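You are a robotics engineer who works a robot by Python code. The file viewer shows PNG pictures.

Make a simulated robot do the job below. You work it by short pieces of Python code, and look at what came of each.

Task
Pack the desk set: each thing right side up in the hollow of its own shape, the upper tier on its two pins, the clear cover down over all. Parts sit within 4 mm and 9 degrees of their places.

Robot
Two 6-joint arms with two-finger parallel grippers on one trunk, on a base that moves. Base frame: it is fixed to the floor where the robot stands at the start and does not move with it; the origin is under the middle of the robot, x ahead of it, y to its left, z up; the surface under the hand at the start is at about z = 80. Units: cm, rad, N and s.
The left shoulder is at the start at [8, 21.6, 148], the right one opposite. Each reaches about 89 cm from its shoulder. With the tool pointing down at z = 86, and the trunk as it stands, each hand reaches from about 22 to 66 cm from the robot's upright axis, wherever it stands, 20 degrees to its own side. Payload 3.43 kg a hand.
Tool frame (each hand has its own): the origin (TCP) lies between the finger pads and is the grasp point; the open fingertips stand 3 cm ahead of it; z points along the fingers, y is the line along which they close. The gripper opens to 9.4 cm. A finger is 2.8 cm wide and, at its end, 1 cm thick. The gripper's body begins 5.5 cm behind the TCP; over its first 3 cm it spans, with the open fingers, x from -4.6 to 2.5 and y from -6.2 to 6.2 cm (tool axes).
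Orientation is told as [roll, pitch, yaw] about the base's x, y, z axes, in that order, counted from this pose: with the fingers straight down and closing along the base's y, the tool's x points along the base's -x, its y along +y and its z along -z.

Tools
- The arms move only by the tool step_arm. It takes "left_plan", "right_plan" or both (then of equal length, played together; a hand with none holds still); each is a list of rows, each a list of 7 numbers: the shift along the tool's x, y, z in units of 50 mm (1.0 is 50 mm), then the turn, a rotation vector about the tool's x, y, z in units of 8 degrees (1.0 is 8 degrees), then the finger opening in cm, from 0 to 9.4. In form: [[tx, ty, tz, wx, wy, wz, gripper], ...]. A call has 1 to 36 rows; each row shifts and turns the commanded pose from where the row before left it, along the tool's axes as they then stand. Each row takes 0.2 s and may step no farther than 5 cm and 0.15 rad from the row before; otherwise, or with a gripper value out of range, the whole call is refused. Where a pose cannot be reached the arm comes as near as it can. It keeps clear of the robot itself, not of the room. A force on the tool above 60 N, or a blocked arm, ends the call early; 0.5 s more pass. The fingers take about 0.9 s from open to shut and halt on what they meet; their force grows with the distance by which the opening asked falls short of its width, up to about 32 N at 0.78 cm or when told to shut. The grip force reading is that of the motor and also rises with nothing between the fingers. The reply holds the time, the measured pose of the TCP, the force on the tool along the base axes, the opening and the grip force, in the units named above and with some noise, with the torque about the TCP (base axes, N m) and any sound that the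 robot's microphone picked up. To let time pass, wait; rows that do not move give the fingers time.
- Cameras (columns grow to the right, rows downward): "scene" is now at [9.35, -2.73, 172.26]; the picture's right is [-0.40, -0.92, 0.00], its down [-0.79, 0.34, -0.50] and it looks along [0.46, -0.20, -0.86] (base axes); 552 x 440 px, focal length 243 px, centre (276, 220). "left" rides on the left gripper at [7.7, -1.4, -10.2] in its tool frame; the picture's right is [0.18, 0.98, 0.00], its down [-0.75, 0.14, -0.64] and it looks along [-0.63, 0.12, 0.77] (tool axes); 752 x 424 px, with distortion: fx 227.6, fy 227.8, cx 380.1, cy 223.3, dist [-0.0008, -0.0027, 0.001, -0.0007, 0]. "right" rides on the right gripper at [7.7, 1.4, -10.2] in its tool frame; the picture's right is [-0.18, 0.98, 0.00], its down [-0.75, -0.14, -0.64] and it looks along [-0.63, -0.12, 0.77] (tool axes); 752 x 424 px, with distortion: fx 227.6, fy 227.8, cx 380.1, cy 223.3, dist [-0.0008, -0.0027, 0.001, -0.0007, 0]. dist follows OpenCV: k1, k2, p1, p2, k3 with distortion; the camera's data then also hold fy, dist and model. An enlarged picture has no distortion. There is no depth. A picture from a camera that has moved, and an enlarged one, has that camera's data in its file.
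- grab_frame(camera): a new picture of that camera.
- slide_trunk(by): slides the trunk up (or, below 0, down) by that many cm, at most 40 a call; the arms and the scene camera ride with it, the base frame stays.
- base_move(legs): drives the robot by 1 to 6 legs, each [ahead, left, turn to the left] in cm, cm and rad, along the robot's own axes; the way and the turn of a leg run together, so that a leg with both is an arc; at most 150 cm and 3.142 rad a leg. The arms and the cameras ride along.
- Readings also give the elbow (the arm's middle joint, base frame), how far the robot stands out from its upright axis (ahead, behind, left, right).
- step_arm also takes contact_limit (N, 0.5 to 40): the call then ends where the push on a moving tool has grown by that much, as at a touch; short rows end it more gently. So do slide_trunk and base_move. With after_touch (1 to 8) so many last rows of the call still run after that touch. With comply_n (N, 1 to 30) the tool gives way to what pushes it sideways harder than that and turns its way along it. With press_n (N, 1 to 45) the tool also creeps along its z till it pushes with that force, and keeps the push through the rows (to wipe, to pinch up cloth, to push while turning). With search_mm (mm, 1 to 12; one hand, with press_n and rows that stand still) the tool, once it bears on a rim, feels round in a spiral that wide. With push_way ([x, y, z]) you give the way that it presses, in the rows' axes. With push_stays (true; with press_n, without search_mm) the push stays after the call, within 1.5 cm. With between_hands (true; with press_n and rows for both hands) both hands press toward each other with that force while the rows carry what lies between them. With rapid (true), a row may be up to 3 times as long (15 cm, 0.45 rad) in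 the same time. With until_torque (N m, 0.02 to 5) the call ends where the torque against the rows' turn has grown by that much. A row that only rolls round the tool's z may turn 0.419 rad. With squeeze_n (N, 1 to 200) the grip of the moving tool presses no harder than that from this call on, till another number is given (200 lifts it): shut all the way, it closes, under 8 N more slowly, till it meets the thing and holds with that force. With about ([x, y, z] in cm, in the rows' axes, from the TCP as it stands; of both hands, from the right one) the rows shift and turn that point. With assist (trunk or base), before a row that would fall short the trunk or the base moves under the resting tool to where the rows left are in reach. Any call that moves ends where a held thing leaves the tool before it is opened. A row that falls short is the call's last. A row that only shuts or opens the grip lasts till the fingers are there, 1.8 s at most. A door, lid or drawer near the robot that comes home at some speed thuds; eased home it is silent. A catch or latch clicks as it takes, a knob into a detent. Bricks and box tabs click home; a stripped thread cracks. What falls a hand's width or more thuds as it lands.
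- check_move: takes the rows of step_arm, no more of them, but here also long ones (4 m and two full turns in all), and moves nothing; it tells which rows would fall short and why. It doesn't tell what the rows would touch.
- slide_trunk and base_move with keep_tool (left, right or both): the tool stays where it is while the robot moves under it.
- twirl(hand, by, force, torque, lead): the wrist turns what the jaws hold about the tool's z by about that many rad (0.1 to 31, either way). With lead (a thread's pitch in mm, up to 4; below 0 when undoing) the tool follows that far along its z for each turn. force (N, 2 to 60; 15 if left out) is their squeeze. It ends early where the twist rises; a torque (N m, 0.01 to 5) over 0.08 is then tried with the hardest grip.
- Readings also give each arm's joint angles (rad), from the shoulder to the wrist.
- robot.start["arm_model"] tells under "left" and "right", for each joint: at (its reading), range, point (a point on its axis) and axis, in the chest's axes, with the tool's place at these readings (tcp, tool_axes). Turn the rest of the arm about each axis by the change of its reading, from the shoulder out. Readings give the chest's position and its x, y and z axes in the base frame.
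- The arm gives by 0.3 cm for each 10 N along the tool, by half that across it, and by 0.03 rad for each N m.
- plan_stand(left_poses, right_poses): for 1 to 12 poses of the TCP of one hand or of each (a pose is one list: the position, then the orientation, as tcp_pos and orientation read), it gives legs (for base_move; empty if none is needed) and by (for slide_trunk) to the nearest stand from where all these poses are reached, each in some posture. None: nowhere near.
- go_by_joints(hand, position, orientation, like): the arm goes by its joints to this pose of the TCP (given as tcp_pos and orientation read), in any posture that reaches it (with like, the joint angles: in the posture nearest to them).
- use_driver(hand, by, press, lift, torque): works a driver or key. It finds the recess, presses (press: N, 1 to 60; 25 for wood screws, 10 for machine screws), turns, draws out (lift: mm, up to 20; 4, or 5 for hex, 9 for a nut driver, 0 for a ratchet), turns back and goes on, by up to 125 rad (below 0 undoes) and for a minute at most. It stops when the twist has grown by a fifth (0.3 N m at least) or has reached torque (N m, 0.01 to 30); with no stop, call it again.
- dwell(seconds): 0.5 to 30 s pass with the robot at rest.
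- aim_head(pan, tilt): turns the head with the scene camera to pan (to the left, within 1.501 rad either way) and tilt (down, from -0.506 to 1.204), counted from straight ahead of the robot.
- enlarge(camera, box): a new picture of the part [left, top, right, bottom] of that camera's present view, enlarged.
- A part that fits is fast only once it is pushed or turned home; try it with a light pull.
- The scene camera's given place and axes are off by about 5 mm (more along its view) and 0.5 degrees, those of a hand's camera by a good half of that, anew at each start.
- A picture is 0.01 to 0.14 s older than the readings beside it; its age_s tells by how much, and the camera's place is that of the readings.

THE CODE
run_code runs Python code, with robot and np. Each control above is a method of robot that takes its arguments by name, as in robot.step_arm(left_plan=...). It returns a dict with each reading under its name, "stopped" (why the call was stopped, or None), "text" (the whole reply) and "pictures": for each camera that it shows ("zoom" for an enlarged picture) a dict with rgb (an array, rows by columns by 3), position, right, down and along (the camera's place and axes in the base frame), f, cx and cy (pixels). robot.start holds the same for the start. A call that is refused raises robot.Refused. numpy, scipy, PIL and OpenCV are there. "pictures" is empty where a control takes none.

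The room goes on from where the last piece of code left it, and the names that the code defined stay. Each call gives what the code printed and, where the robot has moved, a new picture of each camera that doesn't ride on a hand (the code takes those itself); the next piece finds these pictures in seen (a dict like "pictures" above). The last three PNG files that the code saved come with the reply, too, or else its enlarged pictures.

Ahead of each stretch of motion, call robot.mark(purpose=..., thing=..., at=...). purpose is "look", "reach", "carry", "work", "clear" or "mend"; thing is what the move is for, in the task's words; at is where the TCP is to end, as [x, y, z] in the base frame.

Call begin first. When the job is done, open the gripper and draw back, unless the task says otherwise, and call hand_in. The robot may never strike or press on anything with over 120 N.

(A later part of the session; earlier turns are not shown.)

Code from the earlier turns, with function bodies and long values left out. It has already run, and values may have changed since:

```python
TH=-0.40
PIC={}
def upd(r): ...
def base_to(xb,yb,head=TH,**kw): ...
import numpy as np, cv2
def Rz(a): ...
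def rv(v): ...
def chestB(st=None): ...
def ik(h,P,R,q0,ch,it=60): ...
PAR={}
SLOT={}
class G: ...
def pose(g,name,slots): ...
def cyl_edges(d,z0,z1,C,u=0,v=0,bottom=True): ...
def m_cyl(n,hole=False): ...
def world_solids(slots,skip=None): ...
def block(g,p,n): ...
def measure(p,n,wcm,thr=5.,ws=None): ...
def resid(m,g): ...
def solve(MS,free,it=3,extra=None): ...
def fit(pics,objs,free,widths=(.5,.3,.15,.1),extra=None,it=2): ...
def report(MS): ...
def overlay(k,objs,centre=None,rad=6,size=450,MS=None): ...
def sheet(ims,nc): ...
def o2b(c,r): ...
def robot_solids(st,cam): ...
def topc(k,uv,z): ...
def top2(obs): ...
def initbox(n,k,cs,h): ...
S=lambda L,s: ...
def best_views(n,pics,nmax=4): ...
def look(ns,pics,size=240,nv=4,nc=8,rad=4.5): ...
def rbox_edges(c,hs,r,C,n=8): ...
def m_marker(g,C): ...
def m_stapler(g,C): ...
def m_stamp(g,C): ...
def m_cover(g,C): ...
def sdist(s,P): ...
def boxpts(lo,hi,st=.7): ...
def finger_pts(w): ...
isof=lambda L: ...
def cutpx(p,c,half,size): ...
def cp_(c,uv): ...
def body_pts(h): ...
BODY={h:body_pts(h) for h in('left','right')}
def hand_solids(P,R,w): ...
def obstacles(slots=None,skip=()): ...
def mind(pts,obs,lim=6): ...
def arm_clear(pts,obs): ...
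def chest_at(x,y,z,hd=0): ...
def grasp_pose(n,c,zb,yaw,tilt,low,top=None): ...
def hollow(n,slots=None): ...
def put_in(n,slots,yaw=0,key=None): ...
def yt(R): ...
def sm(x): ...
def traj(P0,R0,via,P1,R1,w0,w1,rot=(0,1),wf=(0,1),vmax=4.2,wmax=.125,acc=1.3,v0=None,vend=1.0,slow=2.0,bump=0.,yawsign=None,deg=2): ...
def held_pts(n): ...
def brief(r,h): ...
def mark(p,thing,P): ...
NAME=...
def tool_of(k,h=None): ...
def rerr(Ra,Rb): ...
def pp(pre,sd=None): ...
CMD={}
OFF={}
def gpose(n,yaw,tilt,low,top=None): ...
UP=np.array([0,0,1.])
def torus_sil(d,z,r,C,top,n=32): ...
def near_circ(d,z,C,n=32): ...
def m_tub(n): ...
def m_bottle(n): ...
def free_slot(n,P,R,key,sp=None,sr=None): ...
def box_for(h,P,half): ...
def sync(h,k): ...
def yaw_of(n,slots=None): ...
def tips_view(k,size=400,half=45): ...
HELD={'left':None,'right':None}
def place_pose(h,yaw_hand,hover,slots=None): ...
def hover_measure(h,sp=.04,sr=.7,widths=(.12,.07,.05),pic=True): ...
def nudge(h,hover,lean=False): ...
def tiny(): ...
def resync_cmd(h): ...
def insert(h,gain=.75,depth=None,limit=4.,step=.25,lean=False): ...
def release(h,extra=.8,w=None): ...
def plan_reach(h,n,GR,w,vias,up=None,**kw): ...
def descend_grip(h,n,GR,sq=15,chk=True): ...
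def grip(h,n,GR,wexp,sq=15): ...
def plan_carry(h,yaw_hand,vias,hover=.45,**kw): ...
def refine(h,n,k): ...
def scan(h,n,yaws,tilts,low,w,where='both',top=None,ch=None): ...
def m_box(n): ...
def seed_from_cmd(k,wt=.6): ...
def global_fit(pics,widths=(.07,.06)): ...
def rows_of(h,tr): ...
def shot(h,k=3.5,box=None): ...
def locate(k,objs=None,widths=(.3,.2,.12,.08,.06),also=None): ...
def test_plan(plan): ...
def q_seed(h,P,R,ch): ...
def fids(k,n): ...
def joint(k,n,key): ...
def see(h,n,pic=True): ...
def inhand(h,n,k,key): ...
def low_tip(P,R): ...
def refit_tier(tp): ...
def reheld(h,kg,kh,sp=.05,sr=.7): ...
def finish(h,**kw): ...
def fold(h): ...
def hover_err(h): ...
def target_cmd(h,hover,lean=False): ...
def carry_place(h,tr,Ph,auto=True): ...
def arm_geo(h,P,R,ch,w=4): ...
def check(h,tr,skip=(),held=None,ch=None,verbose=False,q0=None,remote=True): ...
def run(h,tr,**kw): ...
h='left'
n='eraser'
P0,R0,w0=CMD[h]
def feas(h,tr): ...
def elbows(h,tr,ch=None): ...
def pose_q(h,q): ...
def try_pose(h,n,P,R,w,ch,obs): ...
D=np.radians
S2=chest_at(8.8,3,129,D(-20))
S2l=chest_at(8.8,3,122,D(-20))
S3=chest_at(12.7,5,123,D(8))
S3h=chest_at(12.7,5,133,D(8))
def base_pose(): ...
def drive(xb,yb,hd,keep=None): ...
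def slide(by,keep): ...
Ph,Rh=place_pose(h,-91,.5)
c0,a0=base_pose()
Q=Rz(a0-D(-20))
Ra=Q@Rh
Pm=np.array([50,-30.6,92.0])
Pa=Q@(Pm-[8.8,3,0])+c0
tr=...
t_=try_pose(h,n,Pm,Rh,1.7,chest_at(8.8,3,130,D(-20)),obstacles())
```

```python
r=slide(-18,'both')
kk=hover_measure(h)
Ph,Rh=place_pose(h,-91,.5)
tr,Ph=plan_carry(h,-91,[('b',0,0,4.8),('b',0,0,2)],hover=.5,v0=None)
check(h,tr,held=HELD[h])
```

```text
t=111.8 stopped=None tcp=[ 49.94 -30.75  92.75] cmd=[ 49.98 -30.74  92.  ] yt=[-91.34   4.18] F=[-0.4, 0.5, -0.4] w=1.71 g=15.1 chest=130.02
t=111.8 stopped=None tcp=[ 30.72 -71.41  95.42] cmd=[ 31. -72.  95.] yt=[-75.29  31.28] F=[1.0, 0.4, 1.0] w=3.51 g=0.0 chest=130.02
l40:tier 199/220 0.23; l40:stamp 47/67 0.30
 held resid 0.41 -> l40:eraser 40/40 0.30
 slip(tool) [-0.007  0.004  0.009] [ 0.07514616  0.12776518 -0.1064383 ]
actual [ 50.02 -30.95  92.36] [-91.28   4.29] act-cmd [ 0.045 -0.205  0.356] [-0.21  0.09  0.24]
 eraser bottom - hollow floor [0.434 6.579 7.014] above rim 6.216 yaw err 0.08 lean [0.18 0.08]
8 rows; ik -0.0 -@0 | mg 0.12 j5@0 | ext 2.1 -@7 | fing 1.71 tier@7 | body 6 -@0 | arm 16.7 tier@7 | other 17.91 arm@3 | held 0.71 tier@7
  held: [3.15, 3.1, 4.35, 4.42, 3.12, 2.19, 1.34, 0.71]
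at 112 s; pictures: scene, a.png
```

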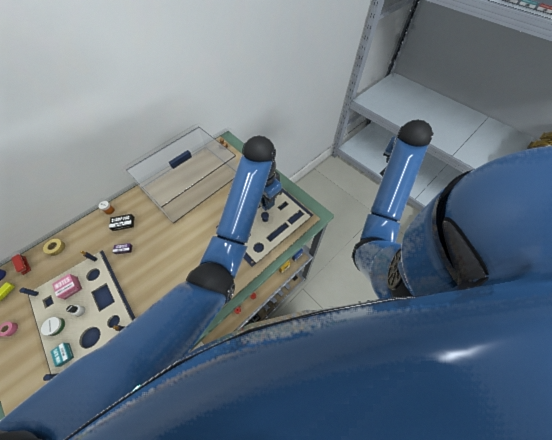

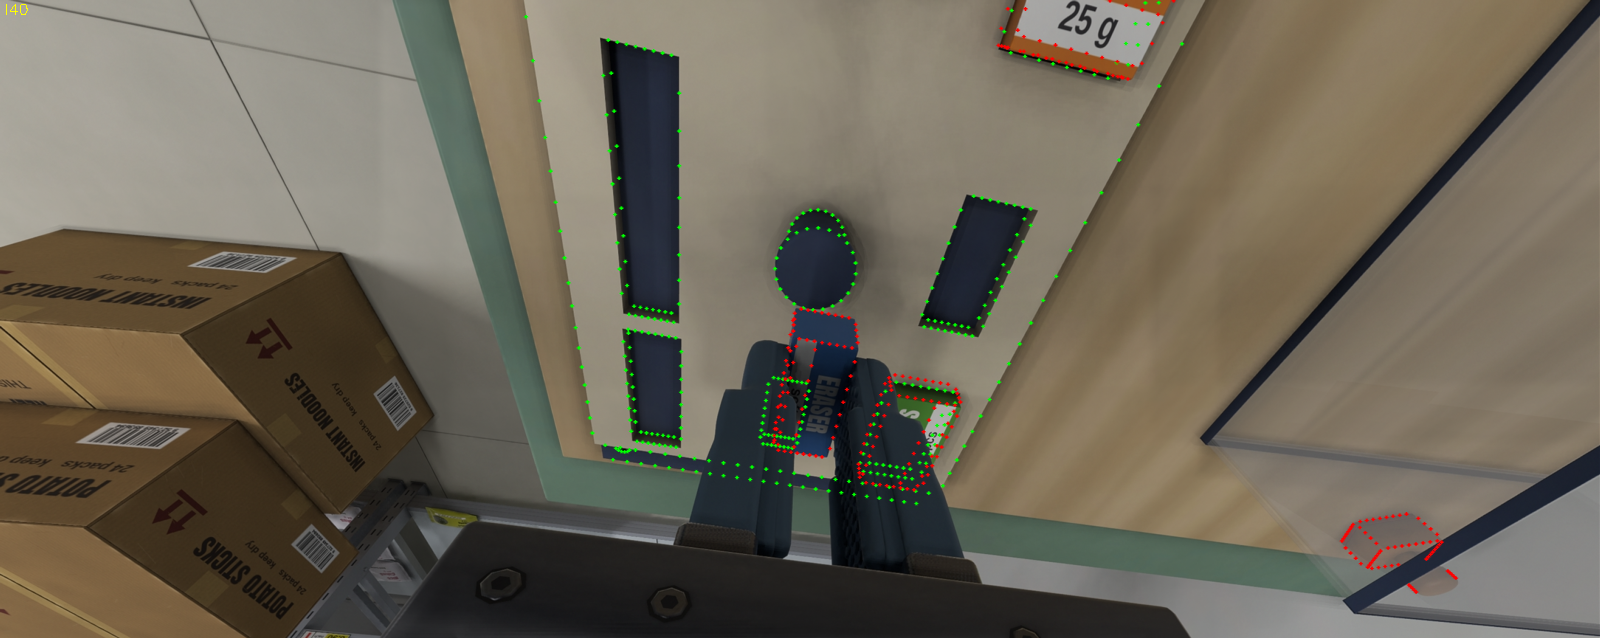

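```python
def fold(h,f=.6):
    P,R,w=CMD[h]; CMD[h]=(P+OFF[h]*f,R,w); OFF[h]=OFF[h]*(1-f)
sc=PIC[kk]['rgb'].shape[1]/1600
print('boxes:',np.round(topc(kk,(433*sc,412*sc),0)),[np.round(topc(kk,(342*sc,252*sc),z)) for z in(30,50)])
fold(h,.8)
tr,Ph=plan_carry(h,-91,[('b',0,0,4.8),('b',0,0,2)],hover=.5,v0=None)
check(h,tr,held=HELD[h]); ok=carry_place(h,tr,Ph)
```

```text
boxes: [ -38. -115.    0.] [array([-15., -59.,  30.]), array([  3., -49.,  50.])]
8 rows; ik -0.0 -@0 | mg 0.12 j5@0 | ext 2.1 -@7 | fing 1.54 tier@7 | body 6 -@0 | arm 16.5 tier@7 | other 17.98 arm@3 | held 0.54 tier@7
  held: [3.13, 3.02, 4.23, 4.24, 2.94, 2.01, 1.17, 0.54]
t=114.1 stopped=None tcp=[ 49.64 -37.34  87.24] cmd=[ 49.57 -37.51  86.61] yt=[-91.34   4.18] F=[-0.1, -0.5, -0.4] w=1.71 g=15.0 chest=130.02
   ["left joints allow a turn about the tool's z of: [2.443, -3.316]"]
l41:tier 150/159 0.28; l41:stamp 11/11 0.09
 held resid 0.42 -> l41:eraser 34/37 0.29
 slip(tool) [ 0.005 -0.003 -0.006] [ 0.13343712 -0.17330024 -0.03951658]
actual [ 49.67 -37.68  86.84] [-91.32   4.32] act-cmd [ 0.102 -0.165  0.228] [-0.11  0.16  0.04]
 eraser bottom - hollow floor [ 0.085 -0.151  1.504] above rim 0.706 yaw err 0.07 lean [0.29 0.28]
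 tips 0.99 depth 0.75
t=115.5 stopped=None tcp=[ 49.47 -37.2   85.69] cmd=[ 49.51 -37.4   85.16] yt=[-91.17   4.18] F=[0.1, -0.4, 3.3] w=1.71 g=14.6 chest=130.03
   ["left joints allow a turn about the tool's z of: [2.443, -3.316]"]
l42:tier 155/164 0.22
 held resid 0.32 -> l42:eraser 26/27 0.26
 slip(tool) [ 0.    -0.002  0.003] [ 0.06346687  0.1178982  -0.1255865 ]
actual [ 49.58 -37.49  85.35] [-91.29   4.29] act-cmd [ 0.071 -0.09   0.19 ] [-0.08  0.18  0.07]
 eraser bottom - hollow floor [-0.013  0.04   0.009] above rim -0.789 yaw err 0.23 lean [0.38 0.14]
IN 0.009028464404565284
at 116 s; pictures: scene, a.png
```

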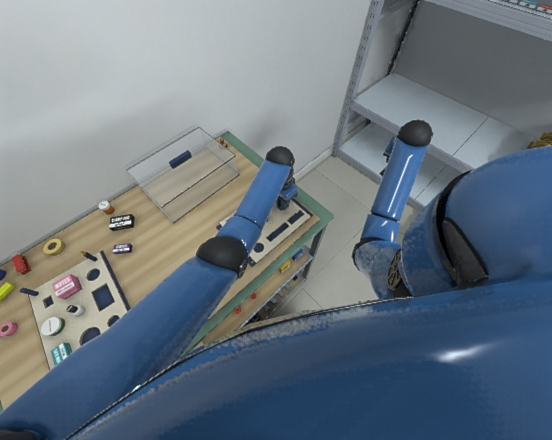

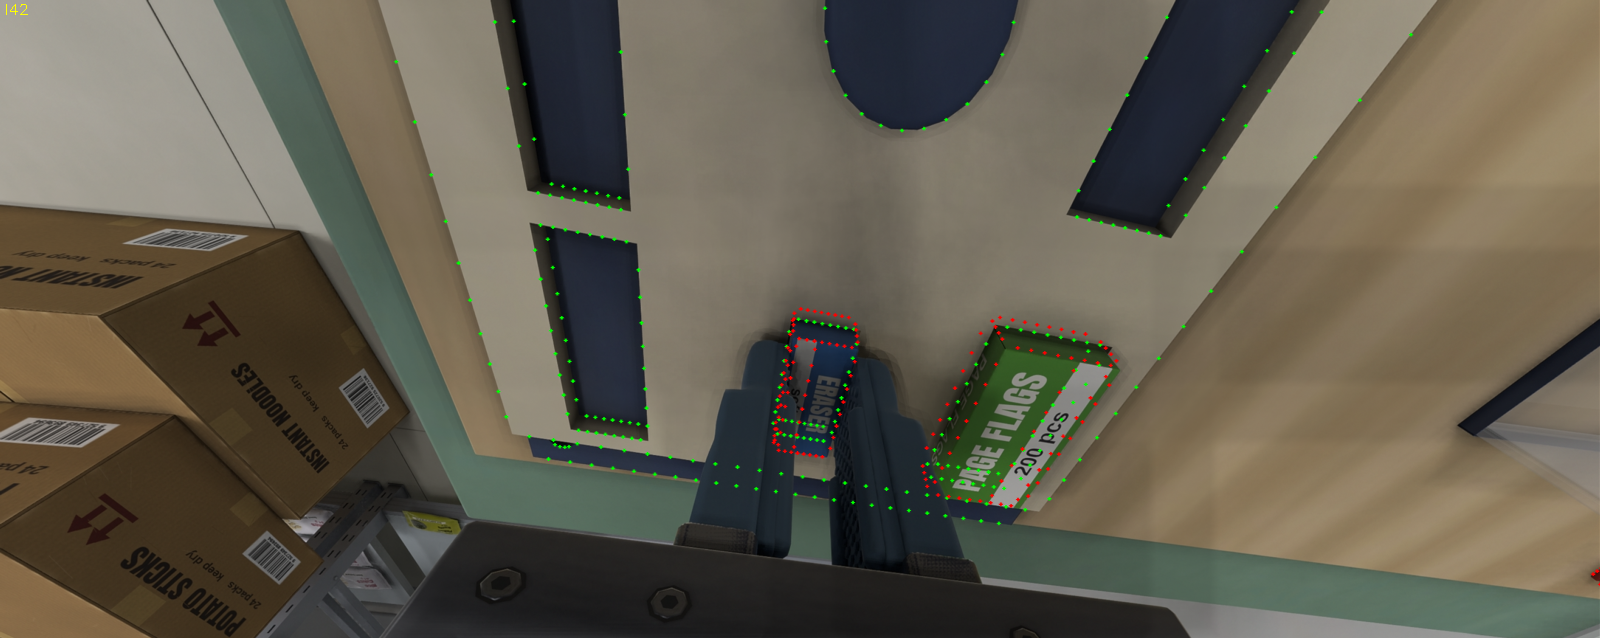

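```python
release(h,.7)
n='staples'; GR=dict(yaw=yaw_of(n)+90,tilt=13,low=.9)
tr,Pg=plan_reach(h,n,GR,5.9,[('a',0,0,1.5),('a',0,0,6),('w',60,-22,91.5),('w',69,2,90),('b',0,0,2.5)],rot=(.08,.85),vmax=4.6,wmax=.14)
check(h,tr,verbose=True); tiny()
```

```text
t=116.3 stopped=None tcp=[ 49.53 -37.32  85.5 ] cmd=[ 49.51 -37.4   85.16] yt=[-91.34   4.13] F=[0.5, 0.5, 0.1] w=2.43 g=0.1 chest=130.02
   ["left joints allow a turn about the tool's z of: [2.443, -3.316]"]
0 [ 49.6 -37.5  86.1] [-91.   4.] 2.4 ik=-0.0- mg=0.48j5 ext=2.0- fing=0.44erase body=6- arm=16.0tier other=18.4arm
1 [ 49.6 -37.5  88. ] [-91.   4.] 2.4 ik=-0.0- mg=0.41j5 ext=2.7- fing=1.97erase body=6- arm=17.6tier other=18.34arm
2 [ 49.7 -37.3  89.7] [-91.   4.] 2.4 ik=-0.0- mg=0.35j5 ext=3.3- fing=3.65erase body=6- arm=18.9tier other=18.47arm
3 [ 50.8 -35.7  90.8] [-91.   4.] 2.4 ik=-0.0- mg=0.28j5 ext=4.6- fing=4.74erase body=6- arm=19.4tier other=19.6arm
4 [ 52.6 -33.   91.3] [-90.   4.] 2.4 ik=-0.0- mg=0.22j5 ext=6.3- fing=3.48tier body=6- arm=19.5table other=21.6arm
5 [ 54.8 -29.9  91.5] [-86.   5.] 2.4 ik=-0.0- mg=0.17j5 ext=8.1- fing=3.65tier body=6- arm=17.8table other=23.9arm
6 [ 56.7 -26.8  91.6] [-82.   6.] 2.7 ik=-0.0- mg=0.14j5 ext=9.7- fing=5.05tier body=6- arm=16.5table other=24-
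7 [ 58.4 -23.9  91.5] [-77.   7.] 3.1 ik=-0.0- mg=0.12j5 ext=11.3- fing=5.4tack body=6- arm=15.3table other=24-
8 [ 59.8 -21.1  91.5] [-71.   7.] 3.5 ik=-0.0- mg=0.1j5 ext=12.7- fing=5.29tack body=6- arm=14.3table other=24-
9 [ 61.2 -18.3  91.4] [-66.   8.] 3.9 ik=-0.0- mg=0.09j5 ext=14.1- fing=5.19tack body=6- arm=13.4table other=24-
10 [ 62.4 -15.5  91.2] [-60.   9.] 4.3 ik=-0.0- mg=0.09j5 ext=15.3- fing=4.84cover body=6- arm=12.6table other=24-
11 [ 63.6 -12.6  91.1] [-55.  10.] 4.7 ik=-0.0- mg=0.09j5 ext=16.5- fing=3.46cover body=6- arm=11.9table other=24-
12 [64.8 -9.6 90.9] [-50.  11.] 5.1 ik=-0.0- mg=0.09j5 ext=17.6- fing=2.13cover body=5.53cover arm=11.3table other=24-
13 [66.  -6.4 90.7] [-45.  12.] 5.6 ik=-0.0- mg=0.09j5 ext=18.5- fing=1.24cover body=5.32cover arm=10.8table other=24-
14 [67.3 -3.  90.5] [-41.  12.] 5.9 ik=-0.0- mg=0.1j5 ext=19.2- fing=3.57cover body=5.46cover arm=10.4table other=24-
15 [68.7  0.7 90.2] [-37.  13.] 5.9 ik=-0.0- mg=0.11j5 ext=19.5- fing=3.74cover body=5.67cover arm=9.2tray other=24-
16 [70.3  4.7 90. ] [-36.  13.] 5.9 ik=-0.0- mg=0.12j5 ext=19.3- fing=4.23stapl body=6- arm=8.0tray other=24-
17 [71.8  8.2 89.7] [-36.  13.] 5.9 ik=-0.0- mg=0.13j5 ext=18.6- fing=3.79stapl body=6- arm=7.0tray other=24-
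18 [72.8 10.5 88.9] [-36.  13.] 5.9 ik=-0.0- mg=0.15j5 ext=17.8- fing=3.03stapl body=6- arm=6.4tray other=24-
19 [73.3 11.6 87.7] [-36.  13.] 5.9 ik=-0.0- mg=0.19j5 ext=17.0- fing=1.89stapl body=4.44tray arm=6.0tray other=24-
20 [73.4 11.7 87. ] [-36.  13.] 5.9 ik=-0.0- mg=0.21j5 ext=16.6- fing=1.26stapl body=3.8tray arm=5.8tray other=24-
21 rows; ik -0.0 -@0 | mg 0.09 j5@9 | ext 2.0 -@0 | fing 0.44 eraser@0 | body 3.8 tray@20 | arm 5.8 tray@20 | other 18.34 arm@1
at 116 s; pictures: scene, t.png
```

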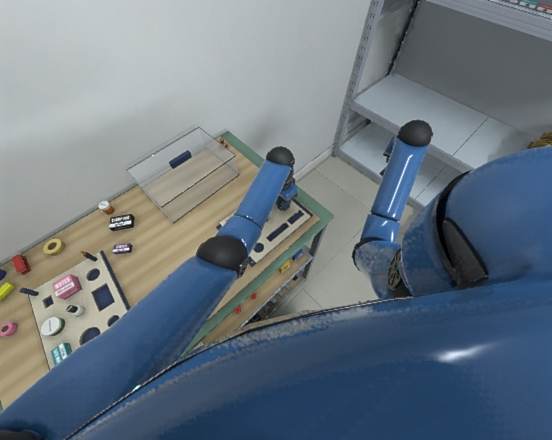

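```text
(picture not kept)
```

```python
tr,Pg=plan_reach(h,n,GR,5.9,[('a',0,0,1.5),('a',0,0,5.5),('w',58,-22,90.8),('w',65,1,89),('b',0,0,2.2)],rot=(.08,.85),vmax=4.6,wmax=.14)
check(h,tr); mark('reach',NAME[n],Pg); r=run(h,tr); kk=see(h,n,False)
GR['yaw']=yaw_of(n)+90; kg=grip(h,n,GR,5.0); refine(h,n,kg)
tr,Ph=plan_carry(h,-1,[('a',0,0,1.5),('a',0,0,4),('w',64,0,89),('w',59,-20,90),('b',0,0,3),('b',0,0,1)],hover=.5,vmax=4.6)
check(h,tr,held=HELD[h])
```

```text
21 rows; ik -0.0 -@0 | mg 0.07 j5@10 | ext 2.0 -@0 | fing 0.44 eraser@0 | body 3.8 tray@20 | arm 5.8 tray@20 | other 18.35 arm@1
t=121.0 stopped=None tcp=[72.71 12.09 86.84] cmd=[73.29 11.82 86.77] yt=[-35.86  12.95] F=[0.9, -0.2, -0.7] w=5.92 g=0.1 chest=130.03
   ["left joints allow a turn about the tool's z of: [2.443, -3.316]"]
l43:tray 109/121 0.27; l43:pad 31/31 0.21; l43:tape 89/92 0.20; l43:stapler 26/35 1.07; l43:staples 61/66 0.35
 staples vs before [-0.003  0.005  0.   ] [ 0.    0.   -0.04]
actual [73.06 11.89 86.54] [-35.97  13.04] act-cmd [-0.238  0.063 -0.229] [-0.33  0.2   0.13]
3 rows; ik -0.0 -@0 | mg 0.23 j5@0 | ext 15.7 -@2 | fing 0.9 table@2 | body 2.51 tray@2 | arm 5.2 tray@2 | other 24 -@0
t=122.9 stopped=None tcp=[72.98 11.89 85.19] cmd=[73.56 11.72 85.22] yt=[-35.93  12.89] F=[0.1, -0.4, 1.3] w=4.9 g=12.4 chest=130.03
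   ["left joints allow a turn about the tool's z of: [2.443, -3.316]"]
l44:tray 106/119 0.33; l44:pad 8/8 0.36; l44:tape 76/78 0.14; l44:stapler 15/23 1.02; l44:staples 37/45 0.51
 moved by [-0.007 -0.076  0.   ] [0.   0.   0.19]
actual [73.29 11.77 85.05] [-35.96  12.94] act-cmd [-0.269  0.051 -0.171] [-0.18  0.2   0.19]
 in tool [ 0.538 -0.019  4.182] yaw rel -90.0 tips above its bottom 0.959
r35:staples 25/25 0.13; l43:staples 60/66 0.31; l44:staples 37/45 0.51
{'staples.a': 4.987, 'staples.b': 2.581, 'staples.h': 1.77}
 in tool [ 0.539 -0.019  4.182]
20 rows; ik -0.0 -@0 | mg 0.12 j5@5 | ext 7.2 -@19 | fing 1.34 tier@19 | body 2.94 tray@0 | arm 5.4 tray@0 | other 20.48 arm@17 | held 0.4 tier@19
  held: [0.66, 1.73, 3.02, 3.61, 3.85, 3.87, 3.86, 3.92, 4.02, 4.15, 4.3, 3.33, 2.43, 2.52, 2.52, 3.27, 2.75, 1.89, 1.04, 0.4]
at 123 s; pictures: scene, t.png, g.png
```

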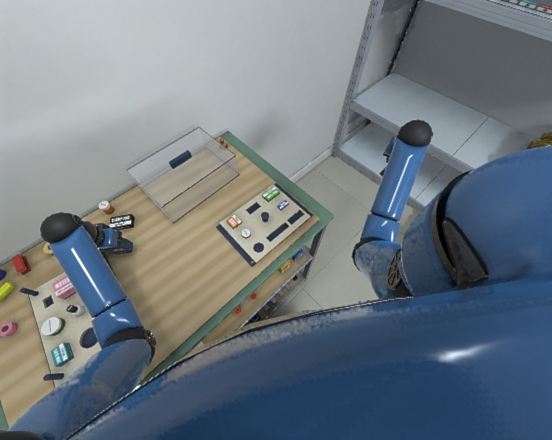

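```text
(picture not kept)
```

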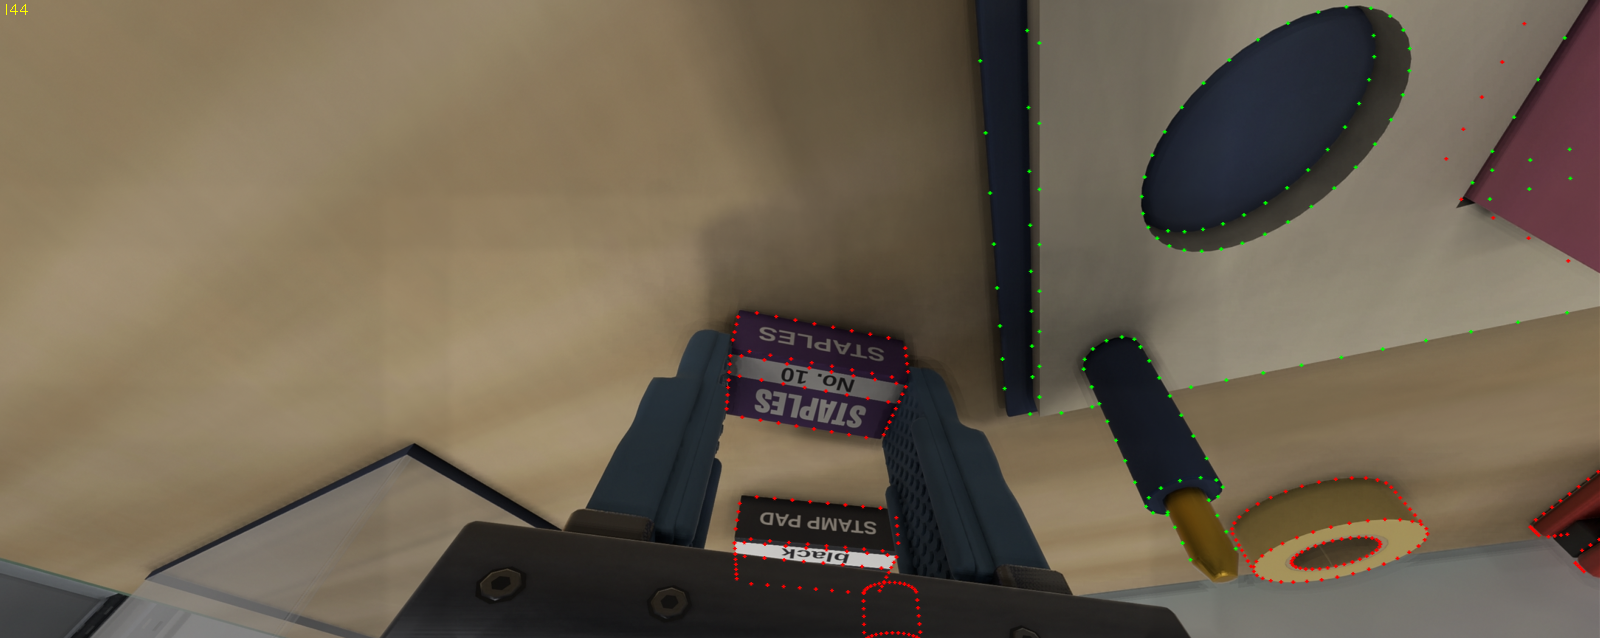

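```python
P,R,w=CMD[h]; CMD[h]=(P+OFF[h],rv(np.radians([-.27,.22,.28]))@R,w); OFF[h]=np.zeros(3)
tr,Ph=plan_carry(h,-1,[('a',0,0,1.5),('a',0,0,4),('w',64,0,89),('w',59,-20,90),('b',0,0,3),('b',0,0,1)],hover=.5,vmax=4.6)
check(h,tr,held=HELD[h]); ok=carry_place(h,tr,Ph)
```

```text
19 rows; ik -0.0 -@0 | mg 0.12 j5@5 | ext 7.1 -@18 | fing 1.44 tier@18 | body 2.94 tray@0 | arm 5.4 tray@0 | other 20.6 arm@16 | held 0.5 tier@18
  held: [0.72, 1.9, 3.16, 3.72, 3.95, 3.97, 4.02, 4.12, 4.25, 4.4, 3.96, 2.63, 2.66, 2.68, 3.13, 2.96, 2.08, 1.18, 0.5]
t=127.1 stopped=None tcp=[ 55.47 -29.26  87.03] cmd=[ 55.68 -29.25  86.75] yt=[-1.04 13.12] F=[-0.4, 0.0, -0.6] w=4.9 g=12.5 chest=130.03
   ["left joints allow a turn about the tool's z of: [4.014, -1.92]"]
l45:tray 12/12 0.18; l45:tier 111/116 0.18
 held resid 0.64 -> l45:staples 38/45 0.28
 slip(tool) [ 0.005 -0.028  0.011] [-0.06858901  0.42140301  0.02480015]
actual [ 55.74 -29.23  86.74] [-1.03 13.12] act-cmd [ 0.055  0.016 -0.008] [ 0.07 -0.18  0.06]
 staples bottom - hollow floor [ 0.065 -0.007  1.28 ] above rim 0.482 yaw err 0.05 lean [ 0.24 -0.14]
 tips 0.97 depth 0.75
t=128.3 stopped=None tcp=[ 55.38 -29.23  85.66] cmd=[ 55.64 -29.24  85.52] yt=[-1.01 13.12] F=[-0.3, 1.1, 1.4] w=4.9 g=12.7 chest=130.03
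   ["left joints allow a turn about the tool's z of: [4.014, -1.92]"]
l46:tray 4/4 0.24; l46:tier 106/112 0.19
 held resid 0.29 -> l46:staples 31/40 0.28
 slip(tool) [ 0.003 -0.001  0.002] [-0.15511228  0.15151982 -0.14927131]
actual [ 55.66 -29.27  85.52] [-1.06 13.11] act-cmd [ 0.03  -0.022  0.002] [ 0.04 -0.17  0.03]
 staples bottom - hollow floor [-0.011 -0.043  0.057] above rim -0.741 yaw err 0.2 lean [ 0.39 -0.24]
IN 0.05747974739894346
at 128 s; pictures: scene, a.png
```

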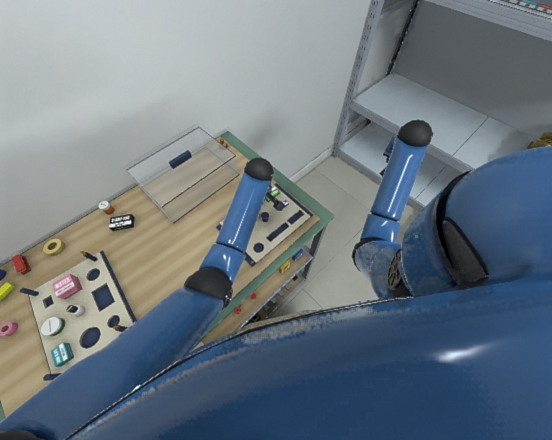

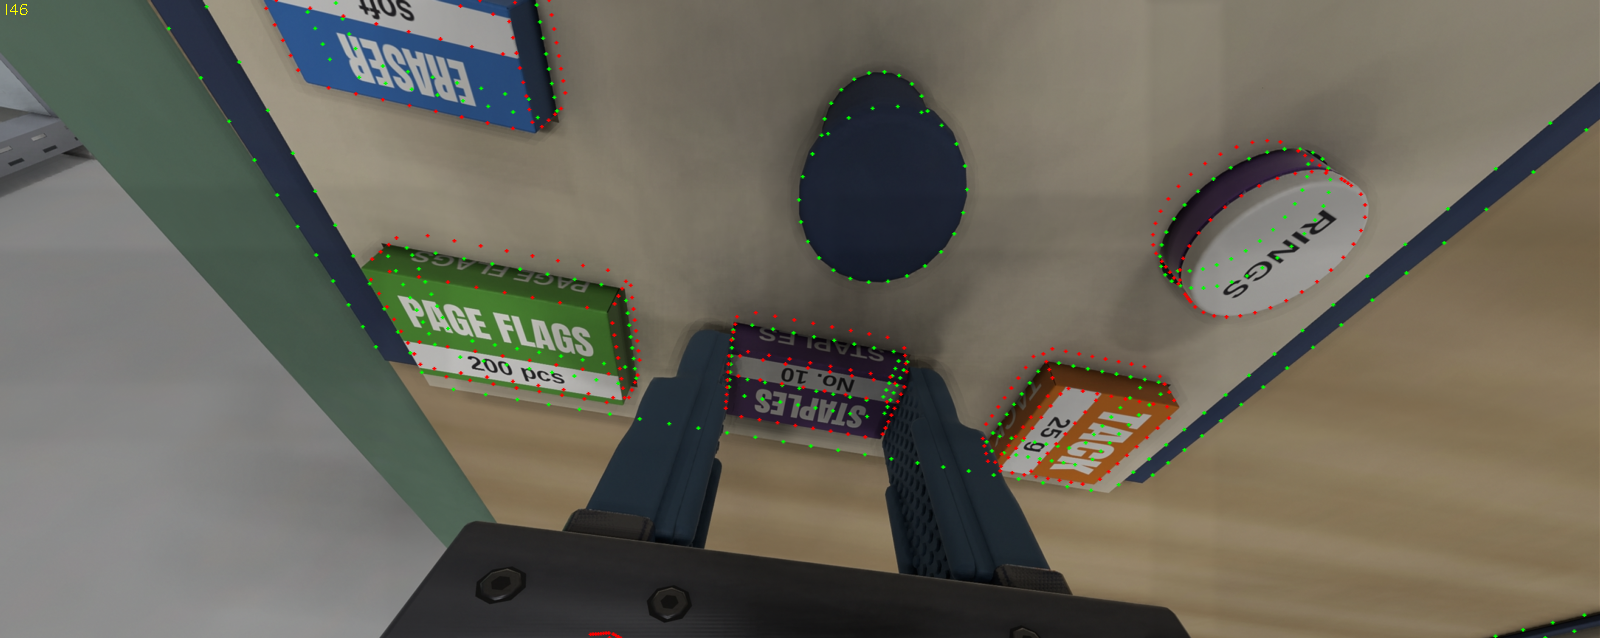

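```python
import inspect, time
print(SLOT)
print({h:(CMD[h][0].round(2),np.round(yt(CMD[h][1]),1),CMD[h][2]) for h in CMD}, OFF, HELD)
```

```text
{'tray': ('rest', 'tray@0'), 'tier': ('rest', 'tier@0'), 'tack': ('in', 'tack@in', 'tier'), 'notes': ('in', 'notes@in', 'tray'), 'eraser': ('in', 'eraser@in', 'tier'), 'clips': ('in', 'clips@in', 'tray'), 'pad': ('rest', 'pad@0'), 'staples': ('free', 'staples@h46'), 'flags': ('in', 'flags@in', 'tier'), 'rings': ('in', 'rings@in', 'tier'), 'glue': ('rest', 'glue@0'), 'pins': ('in', 'pins@in', 'tray'), 'washi': ('rest', 'washi@0'), 'tape': ('rest', 'tape@0'), 'ink': ('rest', 'ink@0'), 'fluid': ('in', 'fluid@in', 'tray'), 'marker': ('rest', 'marker@0'), 'stapler': ('rest', 'stapler@0'), 'stamp': ('rest', 'stamp@0'), 'cover': ('rest', 'cover@0')}
{'left': (array([ 55.64, -29.24,  85.52]), array([-1.1, 12.9]), 0), 'right': (array([ 31., -72.,  95.]), array([-75.,  31.]), 3.5)} {'left': array([ 0.02986774, -0.02215284,  0.00205781]), 'right': array([0., 0., 0.])} {'left': ('staples', array([ 0.54631661, -0.04868989,  4.19469755]), array([[-0.00110061, -0.97233423, -0.2335914 ],
       [-0.99996458,  0.00301919, -0.007856  ],
       [ 0.00834392,  0.23357448, -0.97230311]]), 4.9, array([[-2.49380826, -1.29242221,  0.        ],
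       [-2.49380826, -1.29242221,  0.88484713],
       [-2.49380826, -1.29242221,  1.76969426],
       [-2.49380826, -0.4308074 ,  0.        ],
       [-2.49380826, -0.4308074 ,  0.88484713],
       [-2.49380826, -0.4308074 ,  1.76969426],
       [-2.49380826,  0.4308074 ,  0.        ],
       [-2.49380826,  0.4308074 ,  0.88484713],
       [-2.49380826,  0.4308074 ,  1.76969426],
       [-2.49380826,  1.29242221,  0.        ],
       [-2.49380826,  1.29242221,  0.88484713],
       [-2.49380826,  1.29242221,  1.76969426],
       [-1.49628496, -1.29242221,  0.        ],
       [-1.49628496, -1.29242221,  0.88484713],
       [-1.49628496, -1.29242221,  1.76969426],
       [-1.49628496, -0.4308074 ,  0.        ],
       [-1.49628496, -0.4308074 ,  1.76969426],
       [-1.49628496,  0.4308074 ,  0.        ],
       [-1.49628496,  0.4308074 ,  1.76969426],
       [-1.49628496,  1.29242221,  0.        ],
       [-1.49628496,  1.29242221,  0.88484713],
       [-1.49628496,  1.29242221,  1.76969426],
       [-0.49876165, -1.29242221,  0.        ],
       [-0.49876165, -1.29242221,  0.88484713],
       [-0.49876165, -1.29242221,  1.76969426],
       [-0.49876165, -0.4308074 ,  0.        ],
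       [-0.49876165, -0.4308074 ,  1.76969426],
       [-0.49876165,  0.4308074 ,  0.        ],
       [-0.49876165,  0.4308074 ,  1.76969426],
       [-0.49876165,  1.29242221,  0.        ],
       [-0.49876165,  1.29242221,  0.88484713],
       [-0.49876165,  1.29242221,  1.76969426],
       [ 0.49876165, -1.29242221,  0.        ],
       [ 0.49876165, -1.29242221,  0.88484713],
       [ 0.49876165, -1.29242221,  1.76969426],
       [ 0.49876165, -0.4308074 ,  0.        ],
       [ 0.49876165, -0.4308074 ,  1.76969426],
       [ 0.49876165,  0.4308074 ,  0.        ],
       [ 0.49876165,  0.4308074 ,  1.76969426],
       [ 0.49876165,  1.29242221,  0.        ],
       [ 0.49876165,  1.29242221,  0.88484713],
       [ 0.49876165,  1.29242221,  1.76969426],
       [ 1.49628496, -1.29242221,  0.        ],
       [ 1.49628496, -1.29242221,  0.88484713],
       [ 1.49628496, -1.29242221,  1.76969426],
       [ 1.49628496, -0.4308074 ,  0.        ],
       [ 1.49628496, -0.4308074 ,  1.76969426],
       [ 1.49628496,  0.4308074 ,  0.        ],
       [ 1.49628496,  0.4308074 ,  1.76969426],
       [ 1.49628496,  1.29242221,  0.        ],
       [ 1.49628496,  1.29242221,  0.88484713],
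       [ 1.49628496,  1.29242221,  1.76969426],
       [ 2.49380826, -1.29242221,  0.        ],
       [ 2.49380826, -1.29242221,  0.88484713],
       [ 2.49380826, -1.29242221,  1.76969426],
       [ 2.49380826, -0.4308074 ,  0.        ],
       [ 2.49380826, -0.4308074 ,  0.88484713],
       [ 2.49380826, -0.4308074 ,  1.76969426],
       [ 2.49380826,  0.4308074 ,  0.        ],
       [ 2.49380826,  0.4308074 ,  0.88484713],
       [ 2.49380826,  0.4308074 ,  1.76969426],
       [ 2.49380826,  1.29242221,  0.        ],
       [ 2.49380826,  1.29242221,  0.88484713],
       [ 2.49380826,  1.29242221,  1.76969426]])), 'right': None}
at 128 s; pictures: none, as the robot has not moved
```

```python
h='left'
print(chestB())
print({k:round(float(v),2) for k,v in PAR.items() if k.startswith('washi.') or k.startswith('stapler.') or k.startswith('marker.') or k.startswith('ink.') or k.startswith('tape.')})
scan(h,'washi',[25,15,5],[14],.85,3.5,'pick'); scan(h,'washi',[-65,-55,-45,-25,0],[14],.85,3.5,'place')
for n in ['washi','stapler','marker','ink','tape']: print(n,np.round(pose(G(),n,SLOT)[0],2),np.round(hollow(n)[1],2),round(hollow(n)[2],1))
```

```text
(array([  8.89687284,   2.83868874, 130.03      ]), array([[ 0.93816981,  0.34618714,  0.00007788],
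       [-0.34618714,  0.93816981, -0.00018421],
       [-0.0002    ,  0.0002    ,  1.        ]]))
{'washi.a': 3.5, 'washi.h': 1.79, 'tape.a': 5.2, 'tape.h': 1.89, 'washi.i': 1.79, 'tape.i': 2.66, 'ink.a': 3.77, 'ink.h1': 2.96, 'ink.h': 4.67, 'ink.cd': 2.16, 'marker.a': 8.8, 'marker.b': 2.2, 'marker.h': 1.78, 'marker.r': 0.42, 'marker.cl': 2.6, 'marker.e': 0.01, 'stapler.a': 6.4, 'stapler.b': 2.4, 'stapler.t': 0.64, 'stapler.h': 2.56, 'stapler.r': 0.3, 'stapler.r0': 0.09, 'stapler.ta': 6.2, 'stapler.tb': 2.14, 'stapler.tt': 1.01, 'stapler.tu': 0.11, 'stapler.ang': 0.15, 'ink.r': 0.12, 'ink.rb': 0.19, 'ink.rs': 0.36}
pick  25 14 OK  ext 55.8 mg 0.37(j5) chest 1.83 q1 0.43 fing (4.47, 'ltable') body (5.76, 'tray') arm (8.6, 'tray')
pick  15 14 OK  ext 55.9 mg 0.36(j5) chest 1.85 q1 0.43 fing (4.53, 'ltable') body (5.93, 'tray') arm (8.5, 'tray')
pick  5 14 OK  ext 56.2 mg 0.36(j5) chest 1.87 q1 0.44 fing (4.56, 'ltable') body (5.92, 'tray') arm (8.5, 'tray')
place -65 14 OK  ext 47.1 mg 0.24(j5) chest 0.23 q1 0.17 fing (1.33, 'rings') body (6, '-') arm (9.3, 'table')
place -55 14 OK  ext 47.1 mg 0.23(j5) chest 0.21 q1 0.17 fing (1.48, 'rings') body (6, '-') arm (9.4, 'table')
place -45 14 OK  ext 47.3 mg 0.22(j5) chest 0.19 q1 0.18 fing (1.81, 'rings') body (6, '-') arm (9.5, 'table')
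place -25 14 OK  ext 48.2 mg 0.19(j5) chest 0.15 q1 0.20 fing (2.77, 'rings') body (6, '-') arm (9.7, 'table')
place 0 14 OK  ext 49.9 mg 0.12(j5) chest 0.12 q1 0.25 fing (3.79, 'rings') body (6, '-') arm (10.2, 'table')
washi [72.89 45.44 80.86] [ 43.45 -20.55  81.25] -91.1
stapler [90.32 36.86 80.86] [ 43.13 -37.55  81.25] -91.1
marker [84.43 45.21 80.86] [ 43.29 -29.05  81.25] -91.1
ink [92.01 43.47 80.86] [71.43 21.91 81.35] -4.9
tape [89.43 27.37 80.86] [55.04 29.75 81.35] -4.9
at 128 s; pictures: none, as the robot has not moved
```

```python
release('left',.7)
n='washi'; GR=dict(yaw=12,tilt=14,low=.85)
tr,Pg=plan_reach(h,n,GR,3.5+.9,[('a',0,0,1.5),('a',0,0,5.5),('w',58,-14,98),('w',66,22,100),('w',72,43,96),('b',0,0,2.2)],rot=(.08,.85),vmax=4.6,wmax=.14)
print(len(tr)); check(h,tr,verbose=False)
```

```text
t=129.7 stopped=None tcp=[ 55.32 -29.28  85.76] cmd=[ 55.64 -29.24  85.52] yt=[-1.01 13.12] F=[0.3, -0.2, -0.3] w=5.91 g=0.1 chest=130.03
   ["left joints allow a turn about the tool's z of: [4.014, -1.92]"]
25
25 rows; ik -7.94 -@12 | mg 0.0 j5@5 | ext 7.0 -@0 | fing 0.48 staples@0 | body 6 -@0 | arm 7.1 tray@16 | other 20.56 arm@0
left hand would fall short: row 6, 7, 8, 9, 10, 11, 12, 13, 14 (row 6: joint 5 at its end (1 is at the shoulder); short by 1.3 cm and 0.0 rad; another posture of the arm reaches the last pose; with assist the robot looks for a place from which the rows are in reach)
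Traceback (most recent call last):
  File "code91", line 5, in <module>
    print(len(tr)); check(h,tr,verbose=False)
                    ~~~~~^^^^^^^^^^^^^^^^^^^^
  File "code74", line 7, in check
    if not t.startswith('every row'): print(t); raise RuntimeError('would fall short')
                                                ^^^^^^^^^^^^^^^^^^^^^^^^^^^^^^^^^^^^^^
RuntimeError: would fall short
at 130 s; pictures: scene
```

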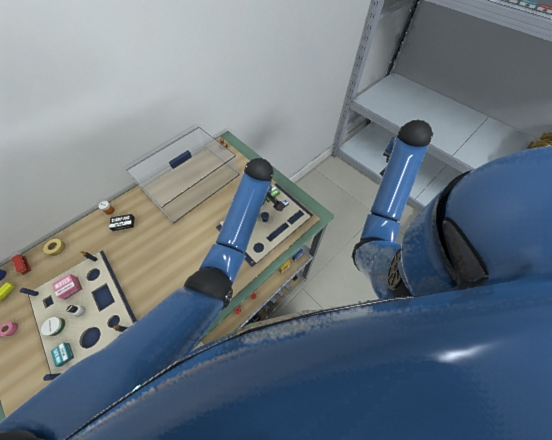

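```python
for bump,zs in [(15,(94,95,93)),(22,(94,95,93)),(28,(95,95,93))]:
    tr,Pg=plan_reach(h,n,GR,3.5+.9,[('a',0,0,1.5),('a',.5,0,5.0),('w',61,-16,zs[0]),('w',68,20,zs[1]),('w',72,42,zs[2]),('b',0,0,2.2)],rot=(.08,.85),vmax=4.6,wmax=.14,bump=bump)
    try: check(h,tr); print('ok',bump); break
    except Exception as e: print('fail',bump)
print(np.round([np.r_[p,yt(R),w] for p,R,w in tr],1))
```

```text
24 rows; ik -0.0 -@0 | mg 0.02 j5@16 | ext 7.0 -@0 | fing 0.48 staples@0 | body 6 -@0 | arm 7.1 tray@16 | other 20.58 arm@0
ok 15
[[ 55.7 -29.2  86.3  -1.1  12.9   5.6]
 [ 55.8 -29.2  88.3  -1.1  12.9   5.6]
 [ 56.2 -28.6  89.8  -1.1  12.9   5.6]
 [ 57.2 -26.3  91.1  -1.1  13.    5.6]
 [ 58.5 -22.7  92.2  -0.9  13.7   5.6]
 [ 59.9 -18.6  93.1  -0.4  15.7   5.6]
 [ 60.9 -14.5  93.6   0.3  18.5   5.6]
 [ 61.9 -10.4  93.9   1.2  21.5   5.5]
 [ 62.8  -6.4  94.2   2.3  24.5   5.4]
 [ 63.7  -2.2  94.4   3.5  26.9   5.2]
 [ 64.5   2.1  94.5   4.8  28.3   5.1]
 [ 65.4   6.5  94.6   6.1  28.3   5. ]
 [ 66.2  10.9  94.7   7.4  27.1   4.8]
 [ 67.   15.1  94.7   8.7  24.8   4.7]
 [ 67.8  19.3  94.6   9.7  22.    4.5]
 [ 68.6  23.4  94.5  10.6  19.1   4.4]
 [ 69.4  27.6  94.3  11.3  16.5   4.4]
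 [ 70.2  31.9  93.9  11.8  14.6   4.4]
 [ 71.   36.3  93.4  12.   14.    4.4]
 [ 71.7  40.5  92.6  12.   14.    4.4]
 [ 72.2  43.3  91.4  12.   14.    4.4]
 [ 72.4  44.8  89.4  12.   14.    4.4]
 [ 72.5  45.3  87.7  12.   14.    4.4]
 [ 72.5  45.4  86.9  12.   14.    4.4]]
at 130 s; pictures: scene
```

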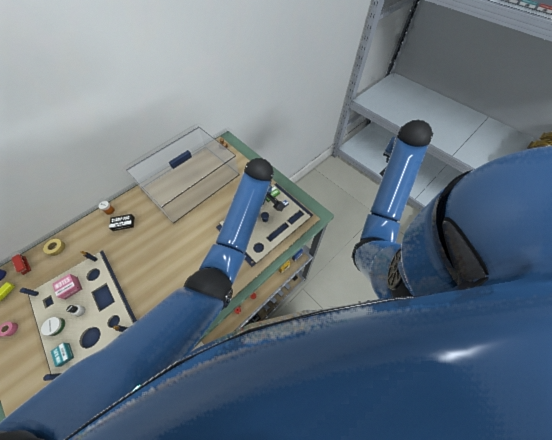

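```python
tr,Pg=plan_reach(h,n,GR,3.5+.9,[('a',0,0,1.5),('a',.5,0,5.0),('w',62,-16,94),('w',69.5,20,94.5),('w',72.5,42,92.5),('b',0,0,2.2)],rot=(.08,.92),vmax=4.6,wmax=.14,bump=19)
check(h,tr); mark('reach',NAME[n],Pg); run(h,tr); kk=see(h,n,True)
```

```text
24 rows; ik -0.0 -@0 | mg 0.09 j5@18 | ext 7.0 -@0 | fing 0.48 staples@0 | body 6 -@0 | arm 7.0 tray@16 | other 20.59 arm@0
t=134.8 stopped=None tcp=[72.29 45.41 87.23] cmd=[72.49 45.37 86.9 ] yt=[12.25 14.09] F=[-0.4, 0.3, -0.1] w=4.43 g=0.3 chest=130.03
   ["left joints allow a turn about the tool's z of: [2.618, -3.142]"]
l47:tray 116/117 0.25; l47:tape 42/45 0.23; l47:marker 16/16 1.64; l47:stapler 18/18 0.93; l47:washi 78/92 0.19
 washi vs before [-0.01  0.01  0.  ] [0.   0.   0.29]
actual [72.52 45.42 86.96] [12.09 14.14] act-cmd [0.032 0.049 0.062] [ 0.03 -0.13  0.09]
at 135 s; pictures: scene, a.png
```

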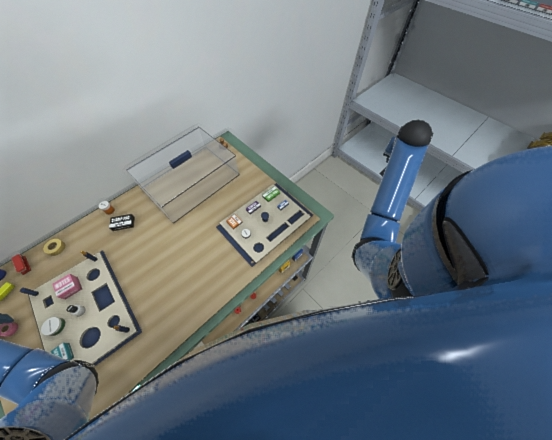

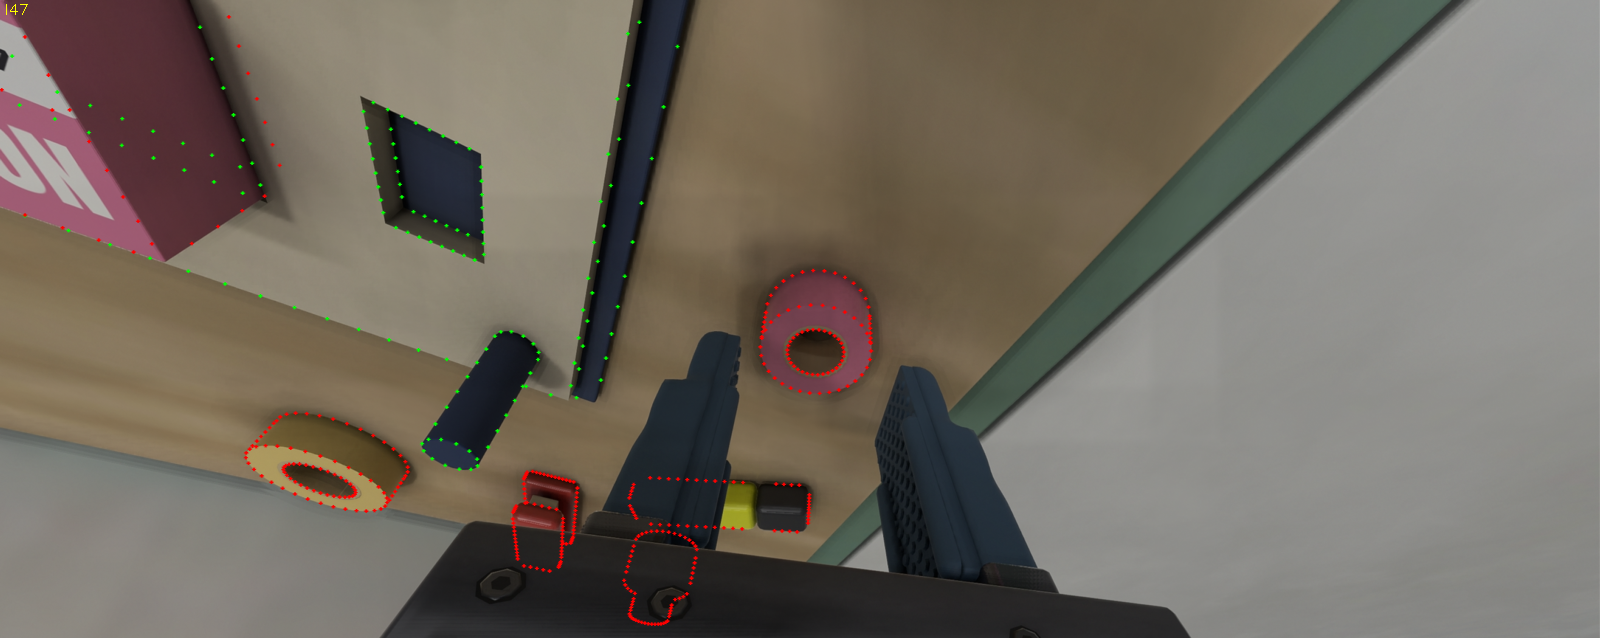

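```python
kg=grip(h,n,GR,3.5); refine(h,n,kg)
for bump in (16,20,24):
    tr,Ph=plan_carry(h,-45,[('a',0,0,1.5),('a',0,0,5),('w',71.5,38,94),('w',68,18,94.5),('w',55,-8,93.5),('b',.5,.5,4.5),('b',0,0,1)],hover=.5,vmax=4.6,bump=bump)
    try: check(h,tr,held=HELD[h]); print('ok',bump); break
    except Exception as e: print('fail',bump)
print(np.round([np.r_[p,yt(R),w] for p,R,w in tr],1))
```

```text
3 rows; ik -0.0 -@0 | mg 0.32 j5@0 | ext 12.3 -@2 | fing 0.85 table@2 | body 5.95 tray@2 | arm 8.5 tray@2 | other 24 -@0
t=136.9 stopped=None tcp=[72.16 45.29 85.4 ] cmd=[72.46 45.32 84.89] yt=[12.25 13.98] F=[-0.3, 0.8, 0.4] w=3.41 g=12.3 chest=130.03
   ["left joints allow a turn about the tool's z of: [2.618, -3.142]"]
l48:tray 102/102 0.23; l48:tape 21/23 0.20; l48:marker 5/5 0.60; l48:washi 67/78 0.23
 moved by [ 0.022 -0.016  0.   ] [ 0.    0.   -0.09]
actual [72.54 45.41 85.03] [12.07 14.17] act-cmd [0.076 0.087 0.137] [ 0.11 -0.15  0.07]
 in tool [ 0.675 -0.054  4.135] yaw rel -12.46 tips above its bottom 0.924
r37:washi 35/43 0.18; l47:washi 78/92 0.20; l48:washi 67/78 0.24
{'washi.a': 3.494, 'washi.h': 1.79, 'washi.i': 1.794}
 in tool [ 0.674 -0.053  4.136]
28 rows; ik -0.0 -@0 | mg 0.0 j5@20 | ext 12.5 -@0 | fing 1.5 tier@27 | body 6 -@0 | arm 7.2 tray@6 | other 17.5 arm@26 | held 0.58 tier@27
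  held: [0.68, 1.79, 3.75, 5.55, 4.36, 4.16, 4.65, 4.8, 4.89, 4.98, 5.36, 6, 6, 6, 6, 6, 6, 6, 6, 6, 6, 5.57, 4.29, 3.85, 3.08, 2.1, 1.23, 0.58]
ok 16
[[ 72.5  45.3  85.6  12.   14.    0. ]
 [ 72.5  45.3  86.7  12.   14.    0. ]
 [ 72.5  45.2  88.7  12.   14.    0. ]
 [ 72.2  43.7  90.6  12.   14.    0. ]
 [ 71.8  40.4  92.5  12.   14.    0. ]
 [ 71.2  36.2  93.6  11.1  14.9   0. ]
 [ 70.5  32.3  94.    9.   16.9   0. ]
 [ 69.9  28.7  94.2   6.2  19.5   0. ]
 [ 69.2  25.3  94.3   2.8  22.2   0. ]
 [ 68.4  22.   94.3  -0.9  24.9   0. ]
 [ 67.4  18.9  94.3  -4.9  27.2   0. ]
 [ 66.3  15.8  94.3  -9.2  28.9   0. ]
 [ 65.   12.7  94.2 -13.7  29.9   0. ]
 [ 63.7   9.6  94.2 -18.2  30.    0. ]
 [ 62.3   6.6  94.1 -22.7  29.3   0. ]
 [ 60.8   3.6  93.9 -27.1  27.7   0. ]
 [ 59.3   0.7  93.8 -31.2  25.6   0. ]
 [ 57.7  -2.2  93.6 -35.   23.    0. ]
 [ 55.9  -5.1  93.4 -38.4  20.3   0. ]
 [ 53.9  -8.2  93.1 -41.4  17.6   0. ]
 [ 51.6 -11.3  92.8 -43.7  15.4   0. ]
 [ 48.8 -14.5  92.2 -44.9  14.2   0. ]
 [ 46.  -17.4  91.4 -45.   14.2   0. ]
 [ 44.2 -19.3  90.5 -45.   14.2   0. ]
 [ 43.4 -20.1  89.2 -45.   14.2   0. ]
 [ 43.3 -20.2  88.2 -45.   14.2   0. ]
 [ 43.2 -20.3  87.3 -45.   14.2   0. ]
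 [ 43.2 -20.3  86.7 -45.   14.2   0. ]]
at 137 s; pictures: scene, g.png
```

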